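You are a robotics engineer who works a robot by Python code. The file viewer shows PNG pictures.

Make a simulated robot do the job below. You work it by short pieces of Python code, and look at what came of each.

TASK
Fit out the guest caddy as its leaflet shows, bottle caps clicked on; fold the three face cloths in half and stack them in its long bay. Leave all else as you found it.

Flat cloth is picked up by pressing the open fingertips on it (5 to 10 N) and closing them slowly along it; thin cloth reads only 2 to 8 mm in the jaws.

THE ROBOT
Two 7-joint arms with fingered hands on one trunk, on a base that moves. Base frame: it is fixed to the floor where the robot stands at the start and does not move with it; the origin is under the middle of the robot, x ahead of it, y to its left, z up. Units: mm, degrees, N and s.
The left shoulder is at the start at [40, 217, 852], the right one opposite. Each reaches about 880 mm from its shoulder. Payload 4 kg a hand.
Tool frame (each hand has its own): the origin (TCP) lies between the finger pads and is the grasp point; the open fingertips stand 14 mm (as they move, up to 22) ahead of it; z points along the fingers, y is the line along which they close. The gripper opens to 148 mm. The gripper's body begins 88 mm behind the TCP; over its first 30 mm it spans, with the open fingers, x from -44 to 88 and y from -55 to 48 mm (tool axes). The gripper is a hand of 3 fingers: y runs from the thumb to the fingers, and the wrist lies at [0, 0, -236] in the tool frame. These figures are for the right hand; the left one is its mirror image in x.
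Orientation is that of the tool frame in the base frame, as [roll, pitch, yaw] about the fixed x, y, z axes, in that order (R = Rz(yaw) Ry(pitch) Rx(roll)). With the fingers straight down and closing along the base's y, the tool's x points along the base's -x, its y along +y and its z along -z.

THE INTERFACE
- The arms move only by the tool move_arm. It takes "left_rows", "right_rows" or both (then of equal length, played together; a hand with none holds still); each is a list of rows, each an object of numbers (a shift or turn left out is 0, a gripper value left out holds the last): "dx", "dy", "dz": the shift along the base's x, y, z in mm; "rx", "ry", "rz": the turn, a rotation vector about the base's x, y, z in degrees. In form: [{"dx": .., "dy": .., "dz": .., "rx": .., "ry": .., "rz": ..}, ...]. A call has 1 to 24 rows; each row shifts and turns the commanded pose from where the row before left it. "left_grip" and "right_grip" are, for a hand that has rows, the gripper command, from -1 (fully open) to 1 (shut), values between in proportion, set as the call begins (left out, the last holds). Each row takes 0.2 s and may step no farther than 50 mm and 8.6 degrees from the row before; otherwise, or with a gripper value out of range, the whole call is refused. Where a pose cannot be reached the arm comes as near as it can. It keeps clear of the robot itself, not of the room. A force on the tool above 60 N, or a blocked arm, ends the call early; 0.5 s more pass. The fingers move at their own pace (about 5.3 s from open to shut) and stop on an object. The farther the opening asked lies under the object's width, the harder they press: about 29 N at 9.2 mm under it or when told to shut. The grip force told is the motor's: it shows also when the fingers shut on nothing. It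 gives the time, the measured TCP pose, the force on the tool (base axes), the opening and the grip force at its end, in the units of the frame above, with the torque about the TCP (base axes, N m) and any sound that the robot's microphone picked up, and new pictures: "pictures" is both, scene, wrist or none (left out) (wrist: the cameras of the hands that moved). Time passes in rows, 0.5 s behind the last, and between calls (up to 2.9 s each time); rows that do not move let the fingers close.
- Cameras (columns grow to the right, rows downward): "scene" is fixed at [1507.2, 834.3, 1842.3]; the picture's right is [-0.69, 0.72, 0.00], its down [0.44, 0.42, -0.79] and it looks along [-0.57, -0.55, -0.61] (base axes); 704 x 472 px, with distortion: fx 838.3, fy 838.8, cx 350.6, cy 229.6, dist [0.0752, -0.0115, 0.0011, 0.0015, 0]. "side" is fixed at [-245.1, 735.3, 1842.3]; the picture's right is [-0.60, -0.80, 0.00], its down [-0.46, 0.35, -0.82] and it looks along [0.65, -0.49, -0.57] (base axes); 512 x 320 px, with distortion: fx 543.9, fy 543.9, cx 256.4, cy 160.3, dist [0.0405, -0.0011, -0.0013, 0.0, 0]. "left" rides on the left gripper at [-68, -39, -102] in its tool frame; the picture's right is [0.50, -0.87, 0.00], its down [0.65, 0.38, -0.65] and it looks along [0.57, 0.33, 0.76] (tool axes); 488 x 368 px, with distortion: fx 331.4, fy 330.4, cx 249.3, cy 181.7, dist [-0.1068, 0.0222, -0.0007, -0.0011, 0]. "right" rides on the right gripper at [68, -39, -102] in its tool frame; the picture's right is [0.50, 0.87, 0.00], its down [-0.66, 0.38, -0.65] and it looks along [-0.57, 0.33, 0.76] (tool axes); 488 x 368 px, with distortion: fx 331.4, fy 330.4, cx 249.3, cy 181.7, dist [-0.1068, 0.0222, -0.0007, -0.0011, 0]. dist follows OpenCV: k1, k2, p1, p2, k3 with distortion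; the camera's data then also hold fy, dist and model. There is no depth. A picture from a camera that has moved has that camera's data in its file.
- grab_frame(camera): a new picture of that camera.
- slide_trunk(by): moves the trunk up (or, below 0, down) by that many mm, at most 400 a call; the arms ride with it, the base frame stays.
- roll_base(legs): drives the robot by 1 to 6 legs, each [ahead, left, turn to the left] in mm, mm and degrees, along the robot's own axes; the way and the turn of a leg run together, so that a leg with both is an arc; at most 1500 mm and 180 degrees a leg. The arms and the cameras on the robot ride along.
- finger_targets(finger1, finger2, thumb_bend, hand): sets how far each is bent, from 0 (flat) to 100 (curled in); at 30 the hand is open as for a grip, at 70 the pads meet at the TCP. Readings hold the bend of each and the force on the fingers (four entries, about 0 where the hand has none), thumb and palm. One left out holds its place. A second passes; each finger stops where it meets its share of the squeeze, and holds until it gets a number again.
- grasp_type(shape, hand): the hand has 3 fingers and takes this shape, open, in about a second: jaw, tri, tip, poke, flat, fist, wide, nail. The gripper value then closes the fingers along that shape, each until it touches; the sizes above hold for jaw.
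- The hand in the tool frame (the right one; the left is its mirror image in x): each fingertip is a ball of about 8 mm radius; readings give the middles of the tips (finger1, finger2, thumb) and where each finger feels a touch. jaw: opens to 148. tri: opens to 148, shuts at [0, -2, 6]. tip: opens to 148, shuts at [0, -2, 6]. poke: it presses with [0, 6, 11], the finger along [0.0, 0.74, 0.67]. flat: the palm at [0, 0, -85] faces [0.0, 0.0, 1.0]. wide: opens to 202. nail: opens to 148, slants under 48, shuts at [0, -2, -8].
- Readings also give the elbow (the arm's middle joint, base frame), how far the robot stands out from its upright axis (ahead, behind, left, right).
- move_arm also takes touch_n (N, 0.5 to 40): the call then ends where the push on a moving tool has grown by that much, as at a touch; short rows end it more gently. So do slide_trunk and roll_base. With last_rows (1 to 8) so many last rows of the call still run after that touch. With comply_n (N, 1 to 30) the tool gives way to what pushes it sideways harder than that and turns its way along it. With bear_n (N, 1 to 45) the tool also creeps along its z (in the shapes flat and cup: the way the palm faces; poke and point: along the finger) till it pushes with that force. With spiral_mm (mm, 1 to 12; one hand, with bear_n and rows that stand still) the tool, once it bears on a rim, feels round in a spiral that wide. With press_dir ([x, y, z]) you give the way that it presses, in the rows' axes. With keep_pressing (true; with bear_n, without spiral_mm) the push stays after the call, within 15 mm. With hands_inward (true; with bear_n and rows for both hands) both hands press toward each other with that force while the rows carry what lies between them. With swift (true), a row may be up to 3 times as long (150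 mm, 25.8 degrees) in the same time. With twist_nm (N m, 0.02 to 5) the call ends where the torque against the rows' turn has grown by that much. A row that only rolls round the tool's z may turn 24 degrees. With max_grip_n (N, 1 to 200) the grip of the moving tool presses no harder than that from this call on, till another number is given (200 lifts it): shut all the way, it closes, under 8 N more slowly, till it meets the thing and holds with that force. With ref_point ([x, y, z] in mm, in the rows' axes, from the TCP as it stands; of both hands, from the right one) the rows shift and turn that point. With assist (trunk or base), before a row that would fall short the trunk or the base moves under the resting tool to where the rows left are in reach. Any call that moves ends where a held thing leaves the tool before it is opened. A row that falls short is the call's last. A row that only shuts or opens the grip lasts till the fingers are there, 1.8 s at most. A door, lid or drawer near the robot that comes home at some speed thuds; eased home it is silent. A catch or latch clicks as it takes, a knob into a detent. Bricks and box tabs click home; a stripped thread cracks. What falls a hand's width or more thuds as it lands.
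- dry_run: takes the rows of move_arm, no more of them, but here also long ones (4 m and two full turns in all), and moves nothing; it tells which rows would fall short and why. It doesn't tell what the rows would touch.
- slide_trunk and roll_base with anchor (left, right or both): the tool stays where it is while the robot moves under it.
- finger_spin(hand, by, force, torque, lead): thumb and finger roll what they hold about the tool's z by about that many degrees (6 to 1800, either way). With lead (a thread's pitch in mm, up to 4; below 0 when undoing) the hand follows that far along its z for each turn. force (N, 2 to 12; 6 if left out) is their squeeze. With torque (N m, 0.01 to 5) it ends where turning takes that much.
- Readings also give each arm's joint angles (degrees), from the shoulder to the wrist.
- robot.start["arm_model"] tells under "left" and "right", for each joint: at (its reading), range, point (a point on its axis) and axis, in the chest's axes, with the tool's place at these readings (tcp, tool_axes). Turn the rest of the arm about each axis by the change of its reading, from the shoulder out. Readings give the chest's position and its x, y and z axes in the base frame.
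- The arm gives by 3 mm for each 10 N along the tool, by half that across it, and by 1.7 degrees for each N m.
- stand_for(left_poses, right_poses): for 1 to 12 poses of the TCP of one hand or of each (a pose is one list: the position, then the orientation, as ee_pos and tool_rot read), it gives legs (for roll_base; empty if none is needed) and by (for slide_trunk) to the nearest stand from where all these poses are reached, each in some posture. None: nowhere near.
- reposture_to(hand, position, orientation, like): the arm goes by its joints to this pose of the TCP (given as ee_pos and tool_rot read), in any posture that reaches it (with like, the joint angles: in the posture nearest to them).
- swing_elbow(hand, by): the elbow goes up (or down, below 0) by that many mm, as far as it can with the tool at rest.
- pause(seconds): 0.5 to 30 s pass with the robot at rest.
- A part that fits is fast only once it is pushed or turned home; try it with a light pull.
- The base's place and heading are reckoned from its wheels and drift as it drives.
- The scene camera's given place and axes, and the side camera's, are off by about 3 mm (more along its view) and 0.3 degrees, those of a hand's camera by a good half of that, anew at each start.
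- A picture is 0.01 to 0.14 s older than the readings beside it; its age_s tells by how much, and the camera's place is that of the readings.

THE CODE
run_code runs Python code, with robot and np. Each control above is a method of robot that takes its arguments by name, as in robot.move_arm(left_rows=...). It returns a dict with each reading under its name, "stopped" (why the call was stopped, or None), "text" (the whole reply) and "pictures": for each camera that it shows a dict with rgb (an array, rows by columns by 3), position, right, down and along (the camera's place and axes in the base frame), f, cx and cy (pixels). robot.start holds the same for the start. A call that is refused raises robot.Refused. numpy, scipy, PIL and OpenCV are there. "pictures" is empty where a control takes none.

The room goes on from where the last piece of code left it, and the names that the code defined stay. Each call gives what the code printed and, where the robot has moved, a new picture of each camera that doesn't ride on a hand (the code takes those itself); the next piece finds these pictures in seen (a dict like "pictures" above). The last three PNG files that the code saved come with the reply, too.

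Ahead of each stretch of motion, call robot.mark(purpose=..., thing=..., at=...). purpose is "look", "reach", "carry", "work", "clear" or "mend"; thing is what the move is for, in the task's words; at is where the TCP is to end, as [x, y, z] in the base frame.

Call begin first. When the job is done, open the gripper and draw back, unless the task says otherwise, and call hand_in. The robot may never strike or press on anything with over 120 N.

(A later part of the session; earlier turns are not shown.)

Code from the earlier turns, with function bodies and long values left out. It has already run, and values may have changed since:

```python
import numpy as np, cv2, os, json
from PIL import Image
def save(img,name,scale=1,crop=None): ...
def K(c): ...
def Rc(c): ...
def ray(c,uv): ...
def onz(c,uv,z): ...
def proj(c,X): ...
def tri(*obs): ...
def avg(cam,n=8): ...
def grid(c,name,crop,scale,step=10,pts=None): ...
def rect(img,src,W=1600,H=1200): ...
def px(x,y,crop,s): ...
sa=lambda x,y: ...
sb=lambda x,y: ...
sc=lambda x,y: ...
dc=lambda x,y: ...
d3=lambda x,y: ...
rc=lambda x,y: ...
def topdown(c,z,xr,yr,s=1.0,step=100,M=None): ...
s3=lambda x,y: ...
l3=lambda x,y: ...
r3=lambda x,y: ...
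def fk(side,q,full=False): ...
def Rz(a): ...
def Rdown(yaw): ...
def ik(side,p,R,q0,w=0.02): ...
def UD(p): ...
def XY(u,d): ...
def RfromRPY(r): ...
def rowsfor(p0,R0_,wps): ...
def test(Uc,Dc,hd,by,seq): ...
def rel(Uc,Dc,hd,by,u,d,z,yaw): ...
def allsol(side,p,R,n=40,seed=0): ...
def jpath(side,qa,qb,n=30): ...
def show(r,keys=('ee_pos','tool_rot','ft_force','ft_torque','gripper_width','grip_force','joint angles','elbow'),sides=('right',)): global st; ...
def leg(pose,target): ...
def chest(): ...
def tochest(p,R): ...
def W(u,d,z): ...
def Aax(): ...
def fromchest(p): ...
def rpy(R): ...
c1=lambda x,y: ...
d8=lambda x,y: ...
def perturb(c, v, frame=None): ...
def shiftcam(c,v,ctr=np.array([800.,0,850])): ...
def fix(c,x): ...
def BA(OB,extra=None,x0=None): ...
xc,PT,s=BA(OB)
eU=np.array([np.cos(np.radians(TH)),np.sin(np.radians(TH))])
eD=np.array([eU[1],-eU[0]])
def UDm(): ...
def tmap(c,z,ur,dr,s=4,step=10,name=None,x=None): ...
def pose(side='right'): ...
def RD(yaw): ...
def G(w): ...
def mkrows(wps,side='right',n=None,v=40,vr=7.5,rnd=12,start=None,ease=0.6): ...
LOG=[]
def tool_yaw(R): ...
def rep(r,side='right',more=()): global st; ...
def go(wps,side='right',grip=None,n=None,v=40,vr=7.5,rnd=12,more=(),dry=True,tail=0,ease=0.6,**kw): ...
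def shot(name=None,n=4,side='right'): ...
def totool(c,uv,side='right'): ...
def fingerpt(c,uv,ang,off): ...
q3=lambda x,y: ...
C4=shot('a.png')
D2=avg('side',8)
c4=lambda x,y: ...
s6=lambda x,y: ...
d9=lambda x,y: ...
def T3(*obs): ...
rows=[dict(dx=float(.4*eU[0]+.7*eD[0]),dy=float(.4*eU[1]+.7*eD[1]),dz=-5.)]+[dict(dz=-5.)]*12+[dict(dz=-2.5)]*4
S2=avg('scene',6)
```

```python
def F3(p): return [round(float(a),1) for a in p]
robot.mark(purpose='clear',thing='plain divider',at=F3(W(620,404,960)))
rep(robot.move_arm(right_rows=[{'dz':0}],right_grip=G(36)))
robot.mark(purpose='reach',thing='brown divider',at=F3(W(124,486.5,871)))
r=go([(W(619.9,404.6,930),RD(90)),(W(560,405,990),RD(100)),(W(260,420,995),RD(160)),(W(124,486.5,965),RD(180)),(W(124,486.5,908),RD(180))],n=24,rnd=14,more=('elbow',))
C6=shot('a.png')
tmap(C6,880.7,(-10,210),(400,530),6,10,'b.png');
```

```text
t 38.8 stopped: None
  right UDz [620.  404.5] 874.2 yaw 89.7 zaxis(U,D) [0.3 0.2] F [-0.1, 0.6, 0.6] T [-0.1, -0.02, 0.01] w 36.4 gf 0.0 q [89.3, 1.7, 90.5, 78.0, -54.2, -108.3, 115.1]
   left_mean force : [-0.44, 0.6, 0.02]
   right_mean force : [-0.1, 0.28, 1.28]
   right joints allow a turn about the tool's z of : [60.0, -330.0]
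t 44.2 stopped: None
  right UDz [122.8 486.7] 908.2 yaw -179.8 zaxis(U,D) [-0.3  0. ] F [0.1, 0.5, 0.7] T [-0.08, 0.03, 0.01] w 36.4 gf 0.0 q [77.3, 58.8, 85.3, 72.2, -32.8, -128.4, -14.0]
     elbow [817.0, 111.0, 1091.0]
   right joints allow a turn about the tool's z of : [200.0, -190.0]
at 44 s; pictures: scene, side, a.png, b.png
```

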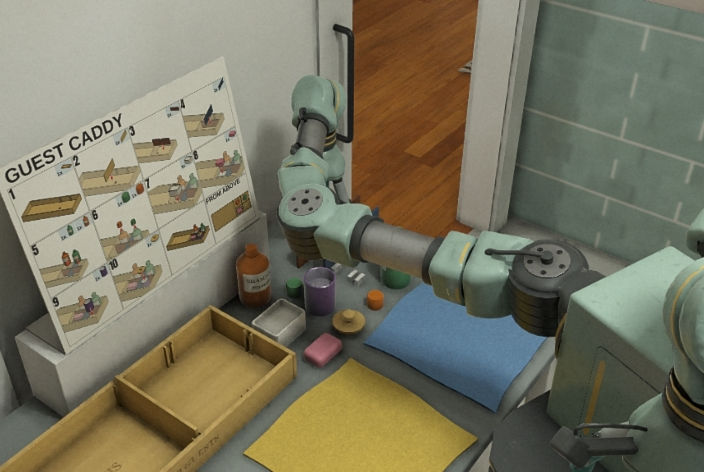

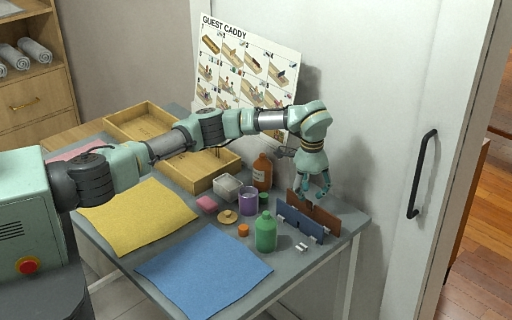

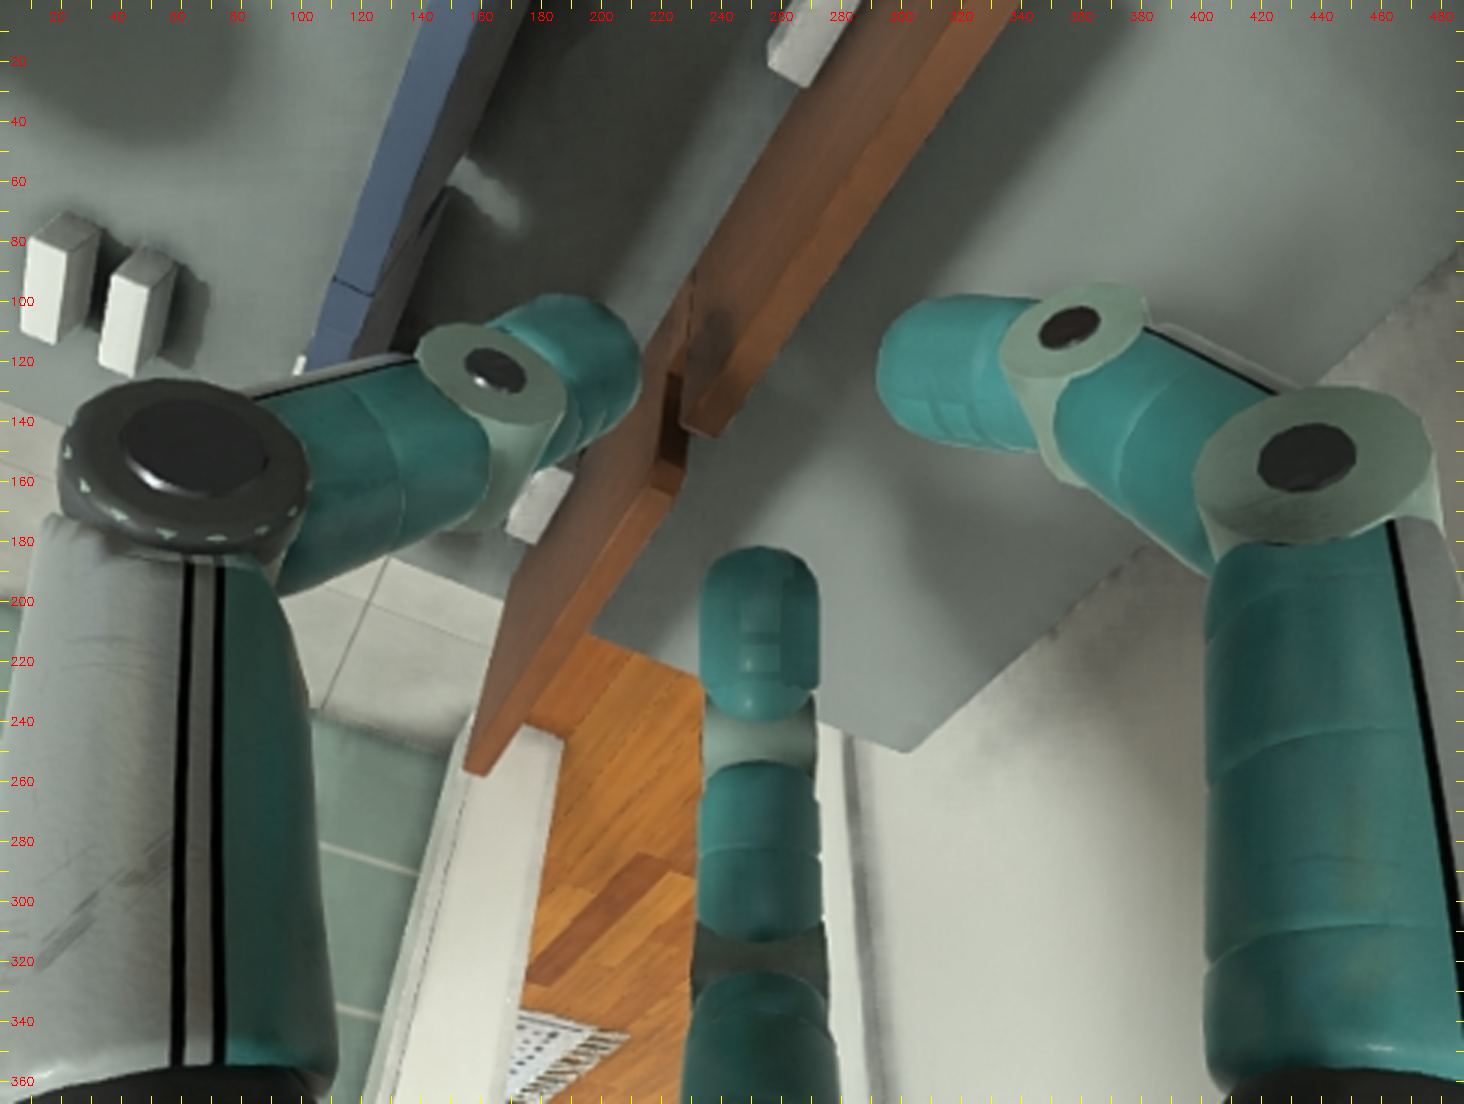

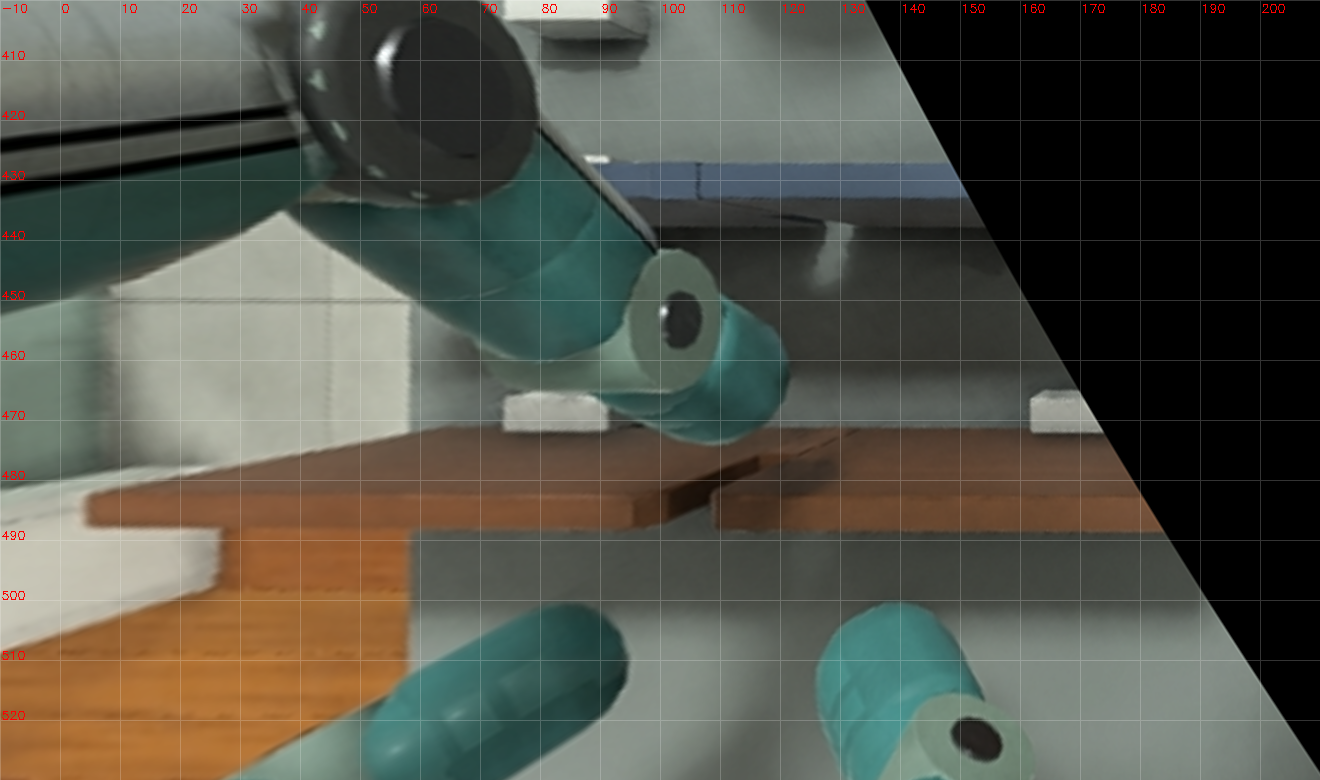

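```python
rows=mkrows([(W(619.9,404.6,930),RD(90)),(W(560,405,990),RD(100)),(W(260,420,995),RD(160)),(W(124,486.5,965),RD(180)),(W(124,486.5,908),RD(180))],n=24,rnd=14,start=(W(620,404.5,874.2),RD(89.7)))
p=W(620,404.5,874.2)
for r_ in rows:
    p=p+[r_['dx'],r_['dy'],r_['dz']]; print(UD(p),round(p[2]),end='; ')
S3=avg('scene',8);S3['id']='S';D3=avg('side',8);D3['id']='D'
grid(S3,'a.png',(205,185,425,375),7)
grid(D3,'b.png',(180,135,380,275),8)
print(LOG[-1])
```

```text
[620.  404.5] 886; [619.5 404.6] 910; [611.3 404.7] 937; [591.5 404.8] 958; [570. 405.] 979; [545.3 405.8] 990; [517.4 407.1] 991; [489.3 408.5] 991; [461.2 409.9] 992; [433.1 411.3] 992; [405.  412.8] 993; [376.8 414.2] 993; [348.7 415.6] 994; [320.6 417. ] 994; [292.5 418.4] 994; [264.6 421.2] 994; [237.7 431. ] 990; [211.2 443.9] 984; [184.8 456.8] 978; [158.4 469.7] 973; [134.  481.6] 965; [124.4 486.3] 944; [124.  486.5] 920; [124.  486.5] 908; {'stopped': None, 'text': "time_s: 44.2\nleft_ee_pos: [1047.6, 755.0, 1236.0]\nleft_tool_rot: [-179.8, -0.2, 167.3]\nleft_ft_force: [-0.5, -0.3, -0.1]\nleft_ft_torque: [0.05, -0.08, 0.0]\nleft_gripper_width: 148.0\nleft_grip_force: 0.0\nleft_shape: jaw\nleft_bend: [30.0, 30.0, 30.0]\nleft_finger forces: [0.0, 0.1, 0.0, 0.0, 0.0, 0.0]\nleft_fingertips: [[-70.7, 40.4, 5.1], [71.1, 40.7, 5.9], [-0.4, -81.6, 5.7]]\nleft_joint angles: [134.3, 33.0, -74.3, 108.5, -94.0, 141.8, -54.4]\nleft_elbow: [1086.0, 1009.0, 1355.0]\nright_ee_pos: [620.8, -82.1, 908.2]\nright_tool_rot: [-180.0, 0.3, 7.8]\nright_ft_force: [0.1, 0.5, 0.7]\nright_ft_torque: [-0.08, 0.03, 0.01]\nright_gripper_width: 36.4\nright_grip_force: 0.0\nright_shape: jaw\nright_bend: [60.0, 61.0, 60.0]\nright_finger forces: [0.0, 0.0, 0.0, 0.0, 0.0, 0.0]\nright_fingertips: [[21.8, 13.9, 5.9], [-22.2, 13.3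, 6.2], [0.0, -25.0, 5.5]]\nright_joint angles: [77.3, 58.8, 85.3, 72.2, -32.8, -128.4, -14.0]\nright_elbow: [817.0, 111.0, 1091.0]\nright joints allow a turn about the tool's z of: [200.0, -190.0]\ntrunk travel left (down, up): [-291.0, 215.0]\nrobot x, y, heading: [738.7, 683.9, -12.6]\nstands out: [380.0, 280.0, 460.0, 830.0]\nchest position: [744.0, 683.6, 1123.8]\nchest axes: [[0.9753, -0.2208, -0.0027], [0.2208, 0.9753, 0.0018], [0.0022, -0.0024, 1.0]]", 'time_s': 44.2, 'left_ee_pos': [1047.6, 755.0, 1236.0], 'left_tool_rot': [-179.8, -0.2, 167.3], 'left_ft_force': [-0.5, -0.3, -0.1], 'left_ft_torque': [0.05, -0.08, 0.0], 'left_gripper_width': 148.0, 'left_grip_force': 0.0, 'left_shape': 'jaw', 'left_bend': [30.0, 30.0, 30.0], 'left_finger forces': [0.0, 0.1, 0.0, 0.0, 0.0, 0.0], 'left_fingertips': [[-70.7, 40.4, 5.1], [71.1, 40.7, 5.9], [-0.4, -81.6, 5.7]], 'left_joint angles': [134.3, 33.0, -74.3, 108.5, -94.0, 141.8, -54.4], 'left_elbow': [1086.0, 1009.0, 1355.0], 'right_ee_pos': [620.8, -82.1, 908.2], 'right_tool_rot': [-180.0, 0.3, 7.8], 'right_ft_force': [0.1, 0.5, 0.7], 'right_ft_torque': [-0.08, 0.03, 0.01], 'right_gripper_width': 36.4, 'right_grip_force': 0.0, 'right_shape': 'jaw', 'right_bend': [60.0, 61.0, 60.0], 'right_finger forces': [0.0, 0.0, 0.0, 0.0, 0.0, 0.0], 'right_fingertips': [[21.8, 13.9, 5.9], [-22.2, 13.3, 6.2], [0.0, -25.0, 5.5]], 'right_joint angles': [77.3, 58.8, 85.3, 72.2, -32.8, -128.4, -14.0], 'right_elbow': [817.0, 111.0, 1091.0], "right joints allow a turn about the tool's z of": [200.0, -190.0], 'trunk travel left (down, up)': [-291.0, 215.0], 'robot x, y, heading': [738.7, 683.9, -12.6], 'stands out': [380.0, 280.0, 460.0, 830.0], 'chest position': [744.0, 683.6, 1123.8], 'chest axes': [[0.9753, -0.2208, -0.0027], [0.2208, 0.9753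, 0.0018], [0.0022, -0.0024, 1.0]]}
at 44 s; pictures: a.png, b.png
```

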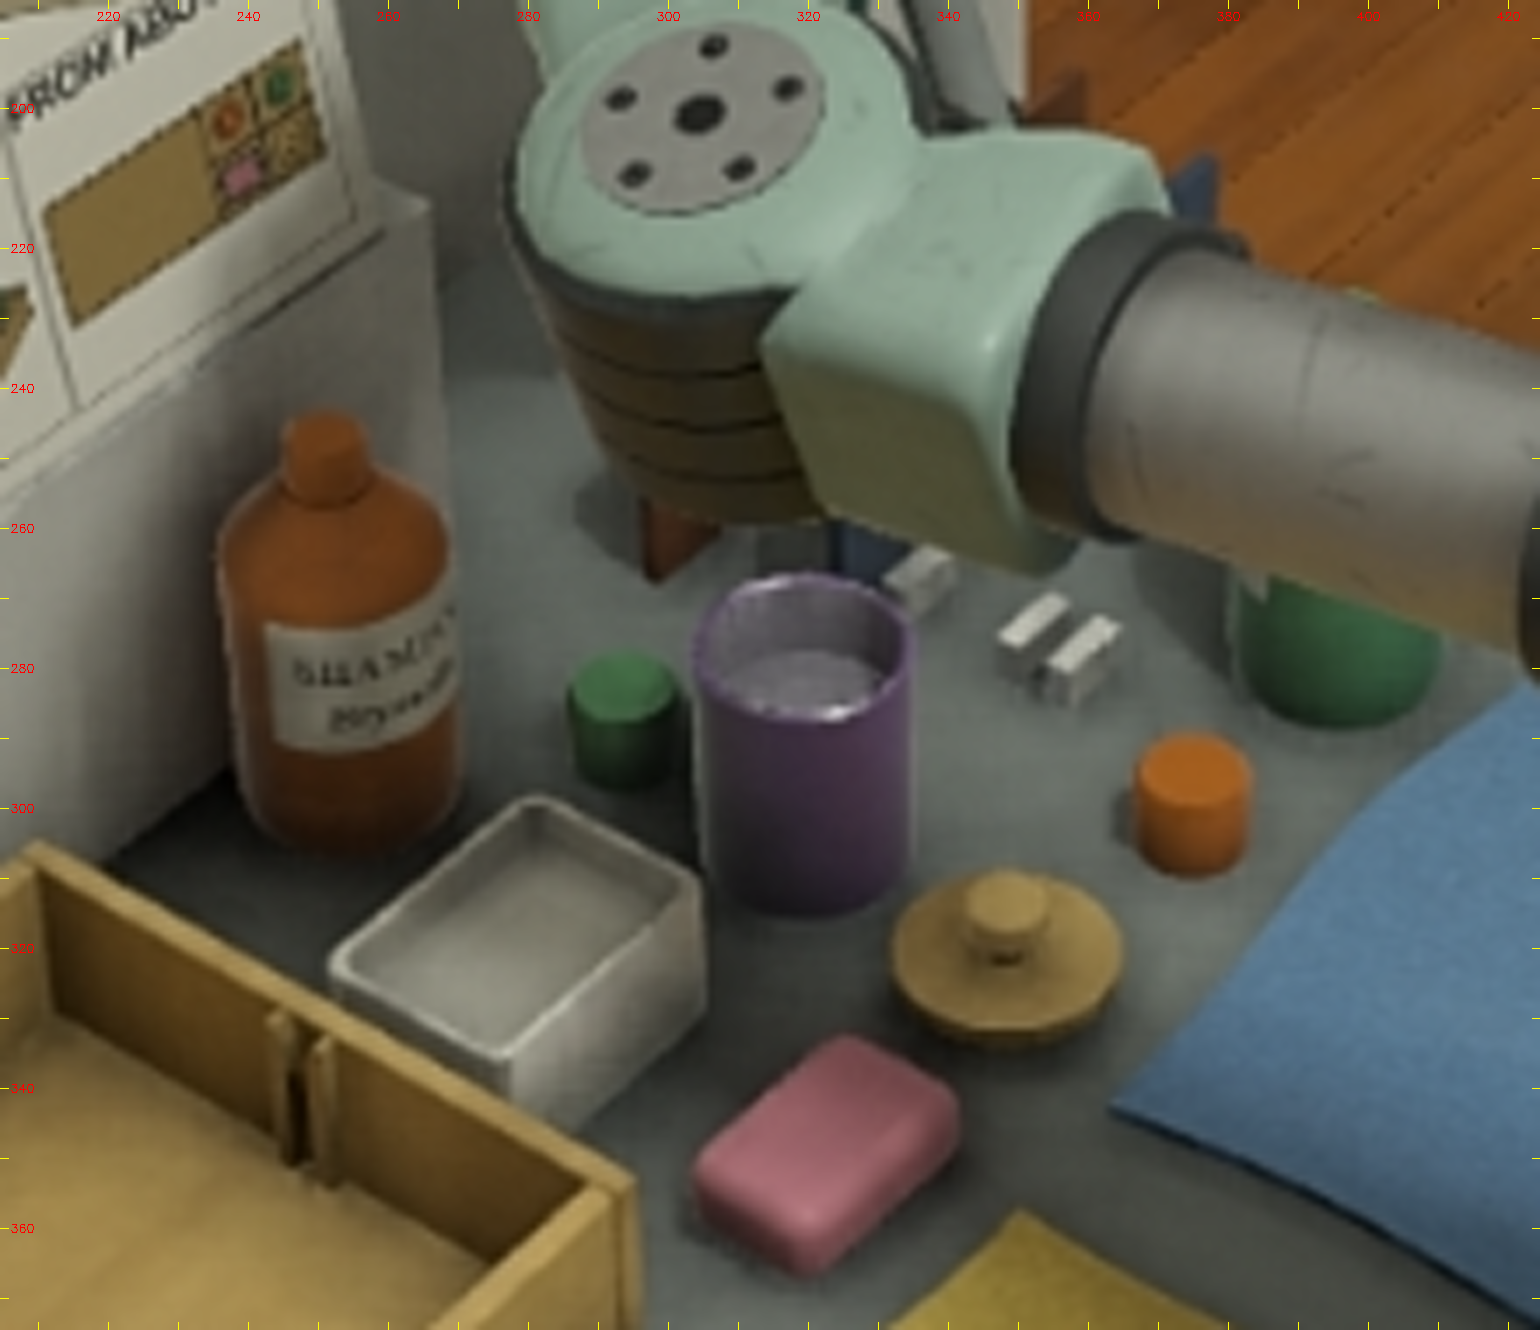

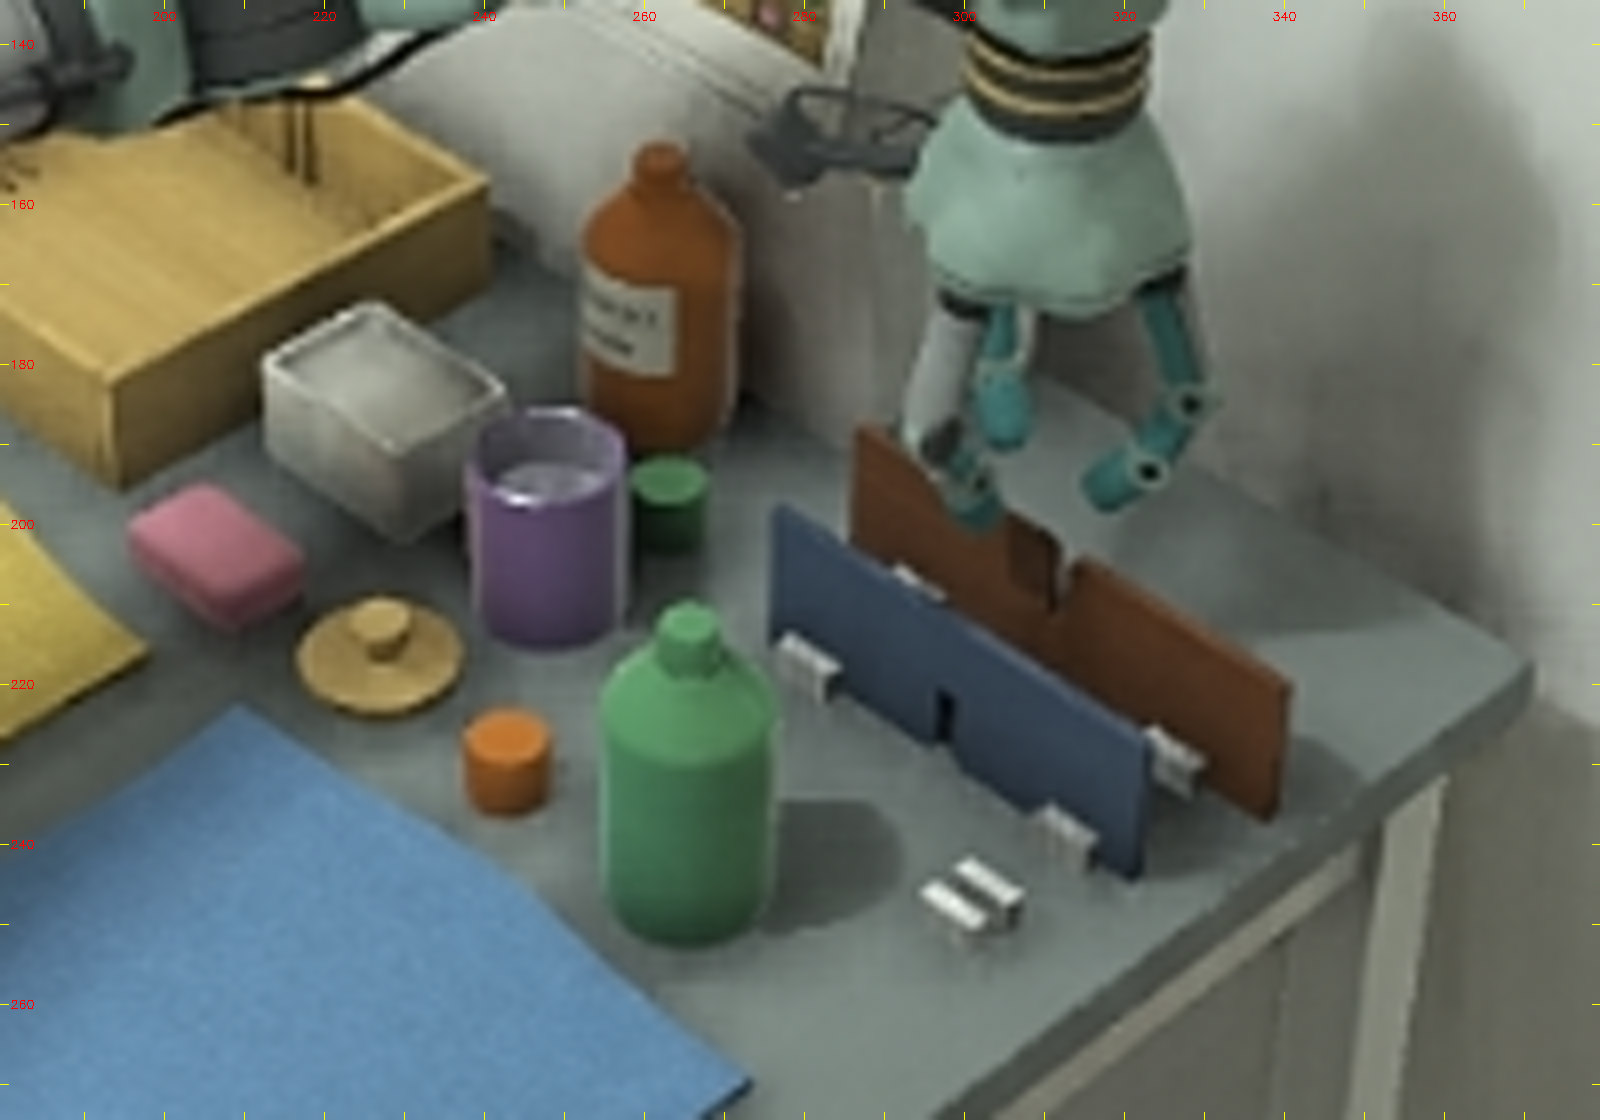

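```python
print('orange bottle now',T3((S3,px(325,433,(205,185),7)),(D3,px(660,160,(180,135),8))))
r=go([(W(124,487.8,871),RD(180))],n=8,touch_n=5)
if r['stopped'] is None:
    r=rep(robot.move_arm(right_rows=[{'dz':0}]*1,right_grip=1),more=('fingertips','finger forces'))
C7=shot('a.png')
tmap(C7,880.7,(-10,210),(400,530),6,10,'b.png');
```

```text
orange bottle now (array([310.5, 490.8]), np.float64(937.3), [0.7, 0.7])
t 46.3 stopped: None
  right UDz [124.8 487.8] 871.3 yaw -179.8 zaxis(U,D) [ 0.3 -0. ] F [-0.4, 0.2, 0.3] T [-0.03, -0.06, 0.01] w 36.4 gf 0.0 q [71.7, 58.0, 91.4, 71.9, -31.8, -125.4, -15.1]
   right joints allow a turn about the tool's z of : [200.0, -190.0]
t 48.6 stopped: None
  right UDz [124.8 487.8] 871.1 yaw -179.9 zaxis(U,D) [0.3 0.1] F [-0.2, 0.3, 0.4] T [-0.07, -0.04, 0.01] w 4.4 gf 28.5 q [71.6, 58.0, 91.5, 72.0, -31.7, -125.4, -15.2]
     fingertips [[4.8, 3.0, 6.0], [-4.9, 2.5, 5.1], [-0.2, -13.5, 5.1]]
     finger forces [0.0, 0.0, 0.0, 0.0, 27.4, 0.0]
   left_mean force : [-0.41, -0.21, -0.58]
   right_mean force : [-0.07, 0.21, 0.49]
   right_touch : [None, None, [0.1, -8.7, 5.2]]
   right joints allow a turn about the tool's z of : [200.0, -190.0]
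at 49 s; pictures: scene, side, a.png, b.png
```

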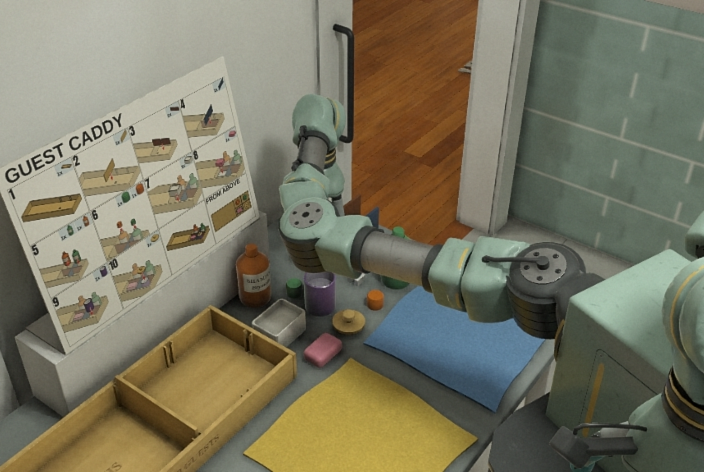

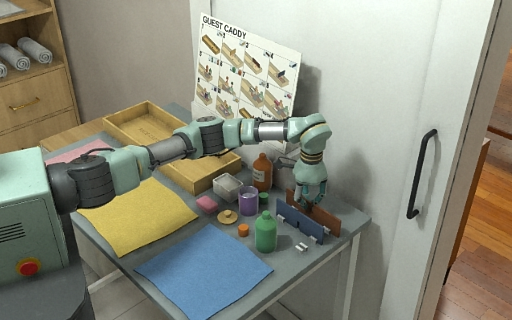

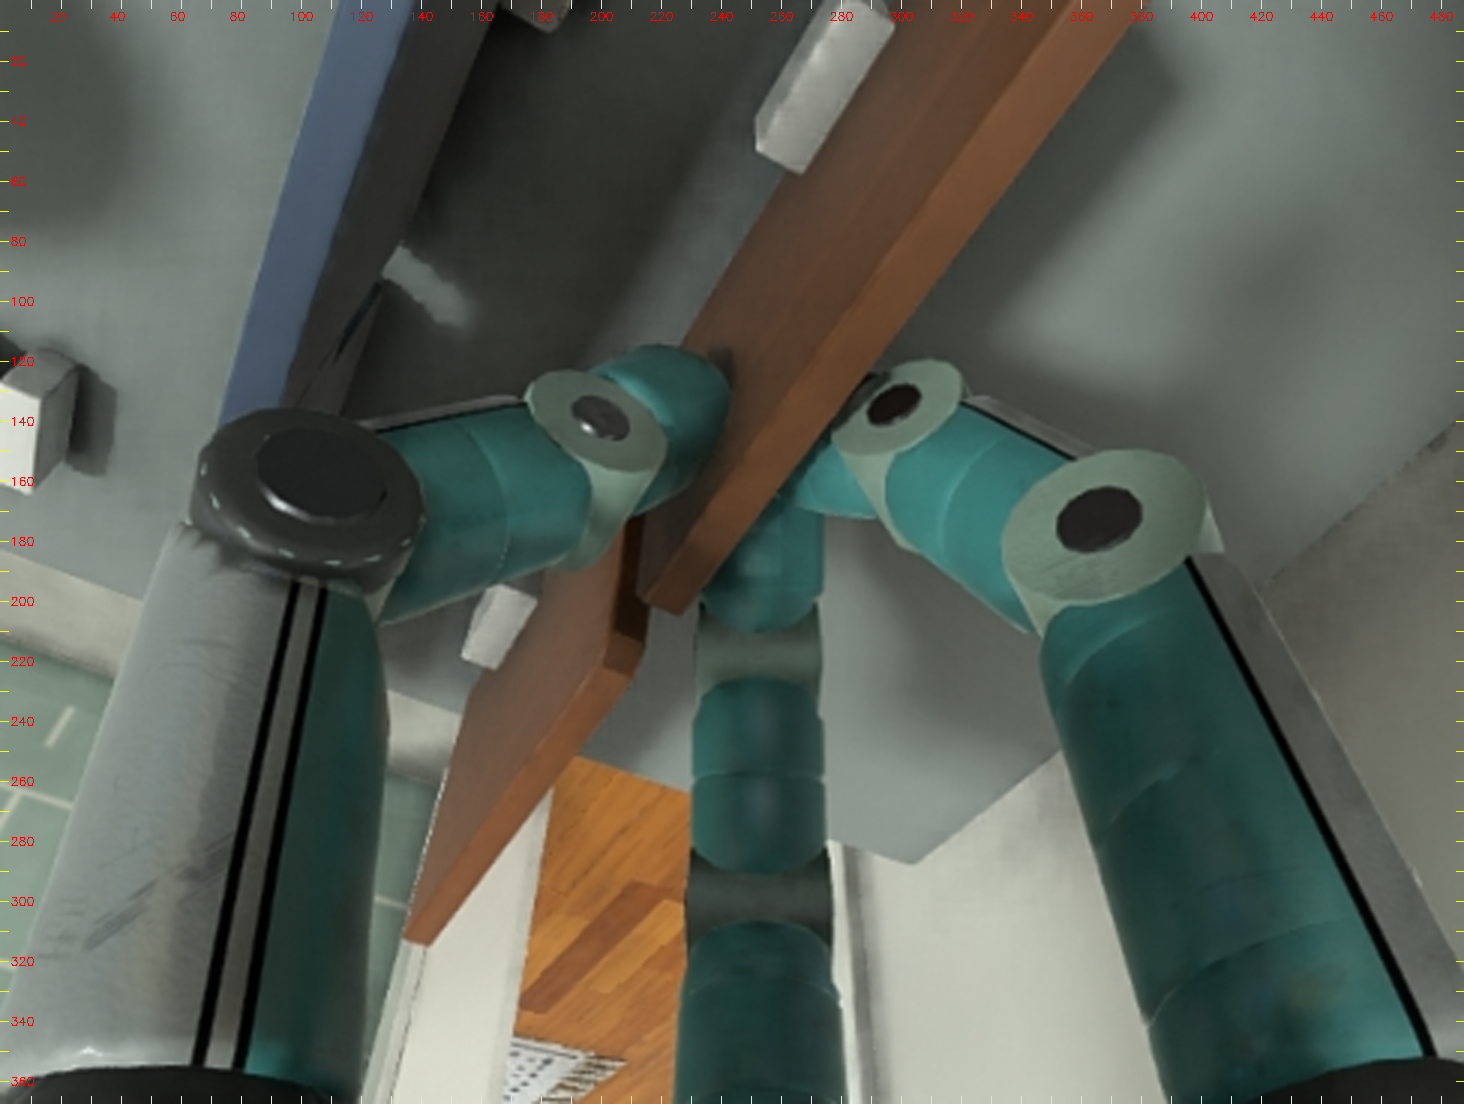

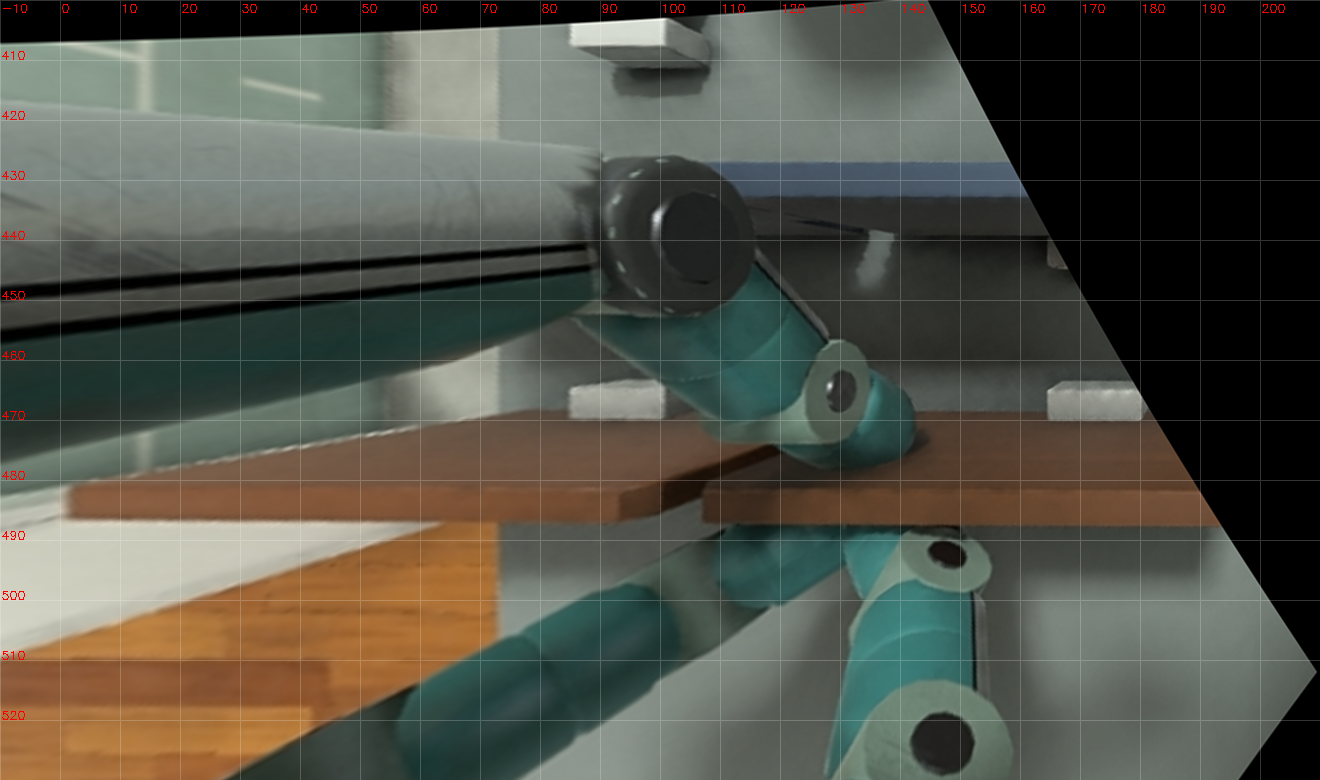

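```python
robot.mark(purpose='carry',thing='brown divider',at=F3(W(542,408.5,875)))
r=go([(W(124.8,487.8,945),RD(180)),(W(135,440,1008),RD(180)),(W(330,410,1010),RD(180)),(W(542.5,408.5,995),RD(180)),(W(542.5,408.5,950),RD(180))],n=24,rnd=12,more=('fingertips','elbow'))
C8=shot('a.png')
S2=avg('scene',8);S2['id']='S';D2=avg('side',8);D2['id']='D'
grid(S2,'b.png',(90,260,330,472),6)
grid(D2,'c.png',(130,80,290,210),9)
```

```text
t 53.9 stopped: None
  right UDz [542.4 408.3] 950.4 yaw 179.6 zaxis(U,D) [-0.1 -0. ] F [0.1, 0.1, -0.1] T [-0.02, 0.02, 0.01] w 4.0 gf 28.6 q [90.0, 6.0, 77.2, 87.6, -43.0, -128.9, 22.8]
     fingertips [[4.8, 3.0, 6.0], [-4.9, 2.5, 5.1], [-0.2, -13.5, 5.1]]
     elbow [1069.0, 321.0, 1127.9]
   right_touch : [None, None, [0.4, -8.5, 4.9]]
   right joints allow a turn about the tool's z of : [160.0, -220.0]
at 54 s; pictures: scene, side, a.png, b.png, c.png
```

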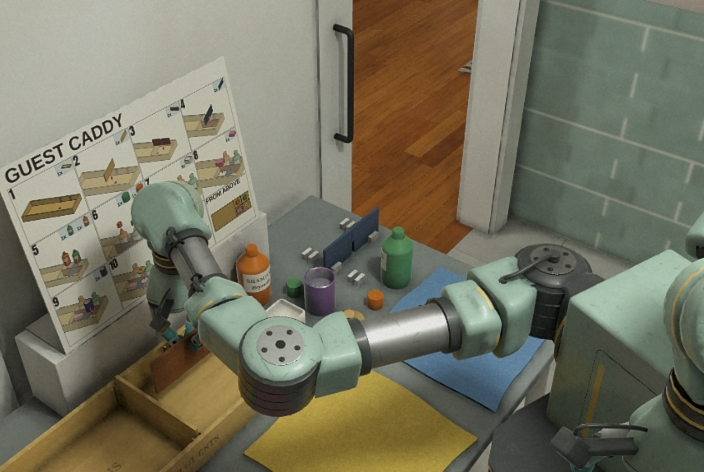

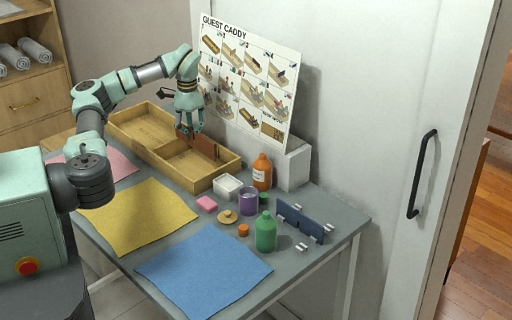

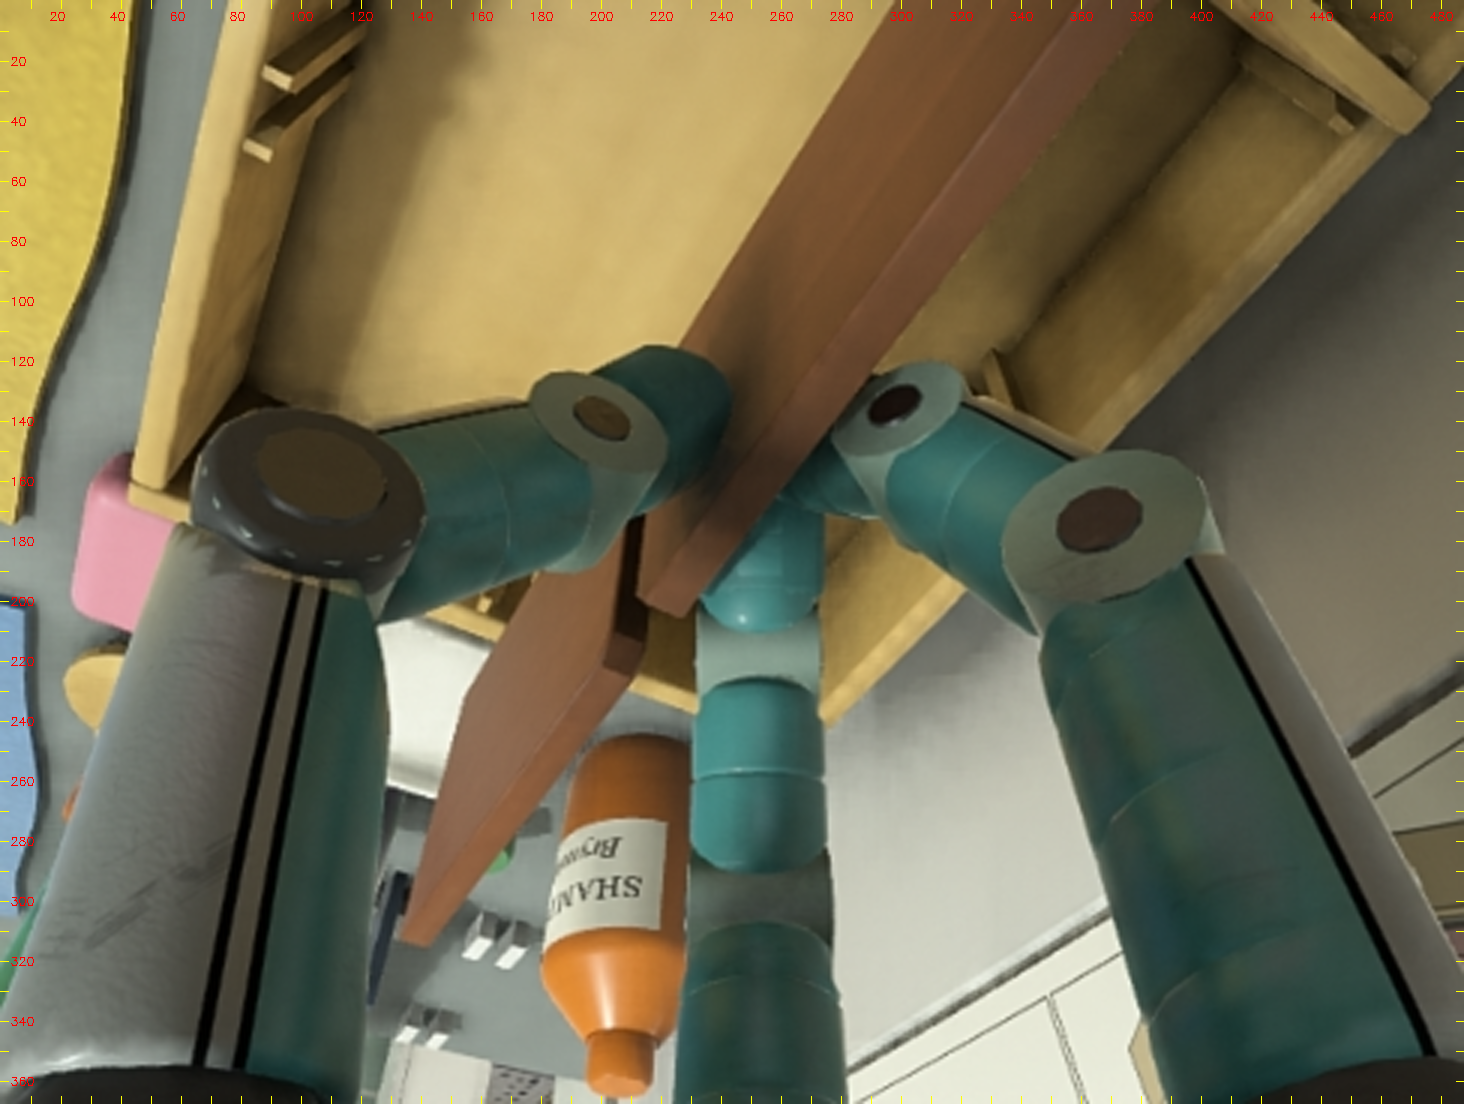

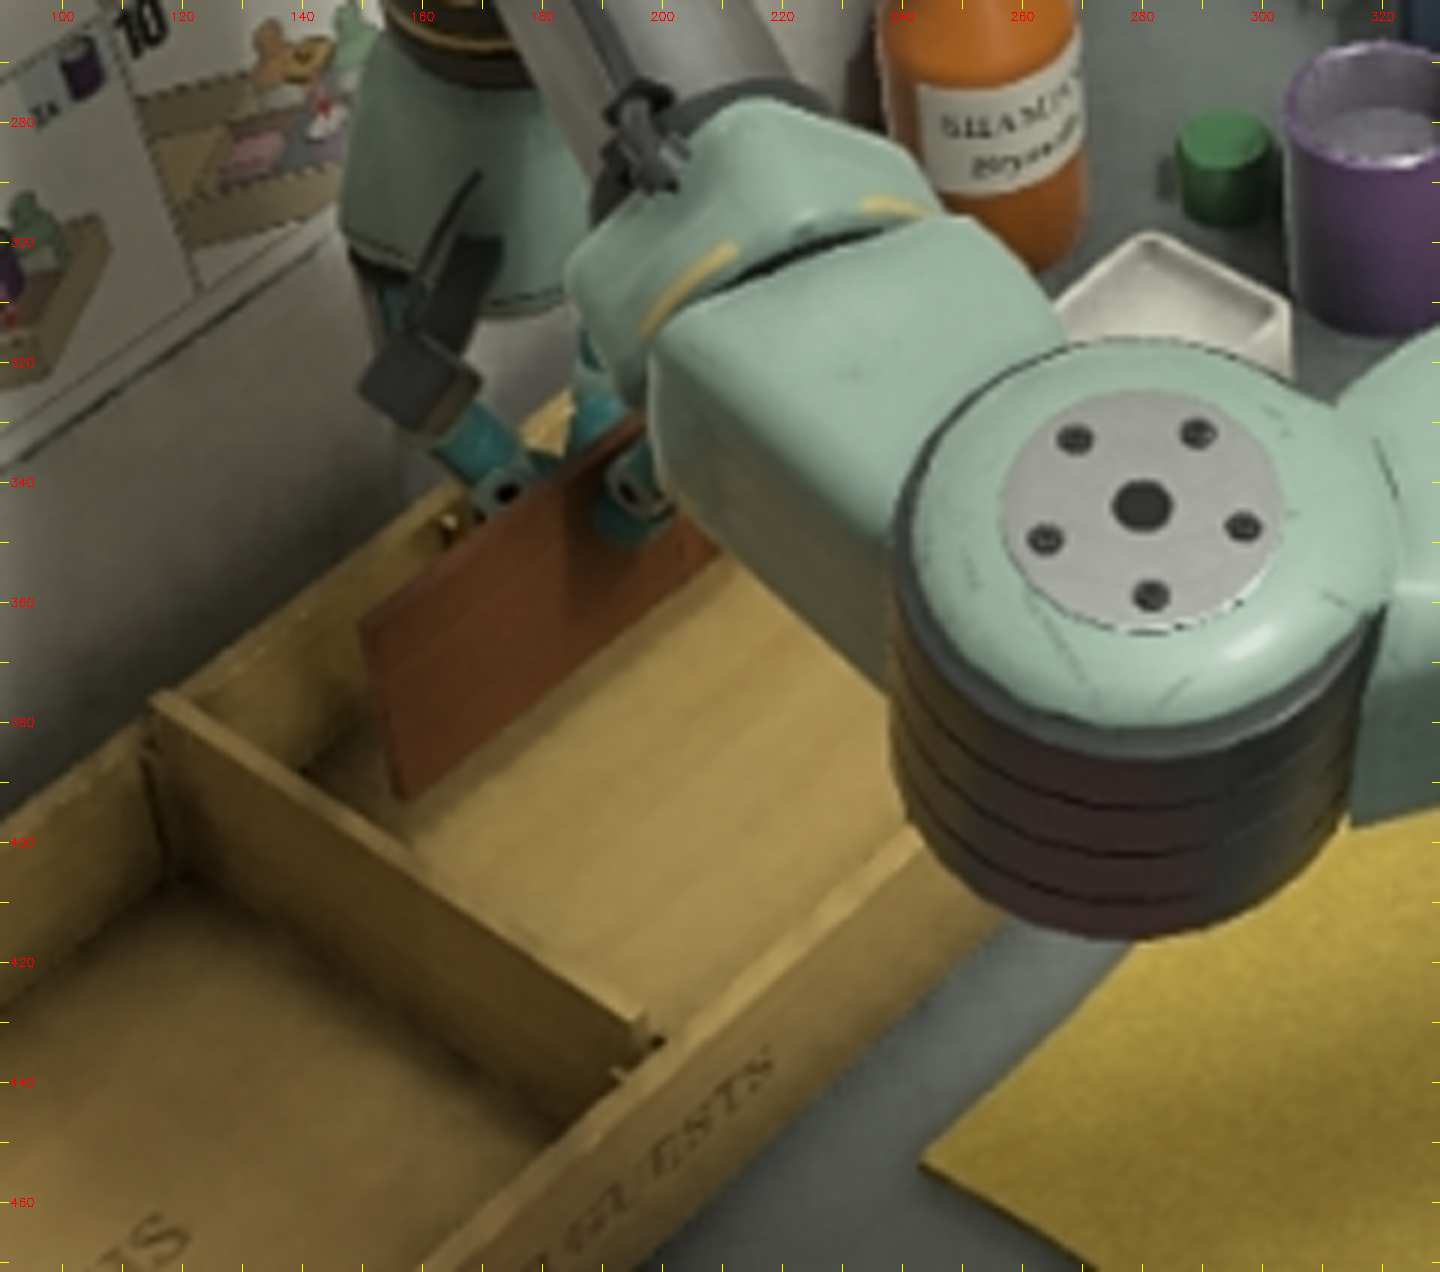

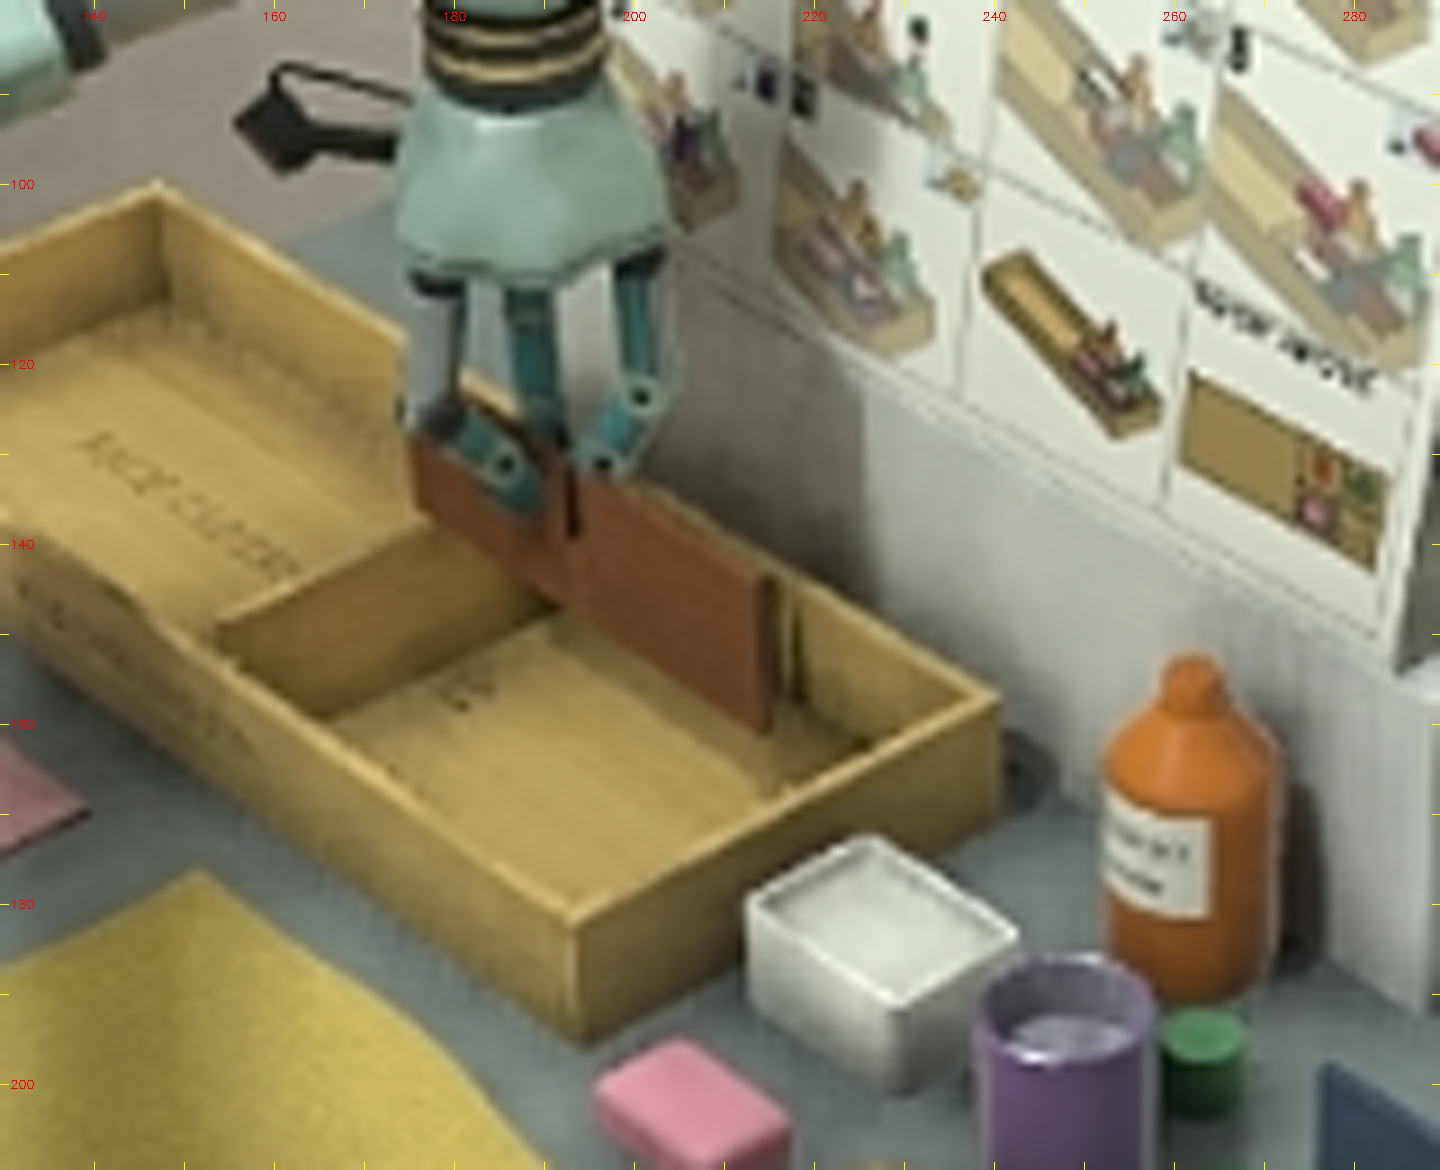

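```python
a=tmap(C8,873.5,(400,640),(290,510),5,10,'a.png')
b=tmap(C8,960.3,(400,640),(380,430),6,10)
c=tmap(C8,899.3,(400,640),(380,430),6,10)
Image.fromarray(np.vstack([b,c])).save('b.png')
c8=lambda x,y:(C8,px(x,y,(0,0),3)); s6=lambda x,y:(S2,px(x,y,(90,260),6)); d9=lambda x,y:(D2,px(x,y,(130,80),9))
print('near top',T3(c8(413,943),d9(770,574)))
print('near bot front',T3(c8(467,692),d9(760,735)))
print('far bot front',T3(s6(407,803),d9(414,507)))
print('cam',UD(fix(C8,xc)['position']),fix(C8,xc)['position'][2])
for nm,uv,z in [('far bot',s6(402,800),899.3),('far top',s6(364,625),960.3),('tan top back',s6(156,696),885),('tan top front',s6(641,1020),885)]:
    print(nm,UD(onz(fix(uv[0],xc),uv[1],z)))
```

```text
near top (array([420.6, 403.3]), np.float64(962.5), [1.1, 1.1])
near bot front (array([423.1, 399.2]), np.float64(900.3), [0.6, 0.6])
far bot front (array([616.8, 400.6]), np.float64(900.6), [0.4, 0.4])
cam [609.3 370.1] 1052.6222988837267
far bot [616.  403.9]
far top [616.4 404.6]
tan top back [621.4 490.8]
tan top front [621.8 318.2]
at 54 s; pictures: a.png, b.png
```

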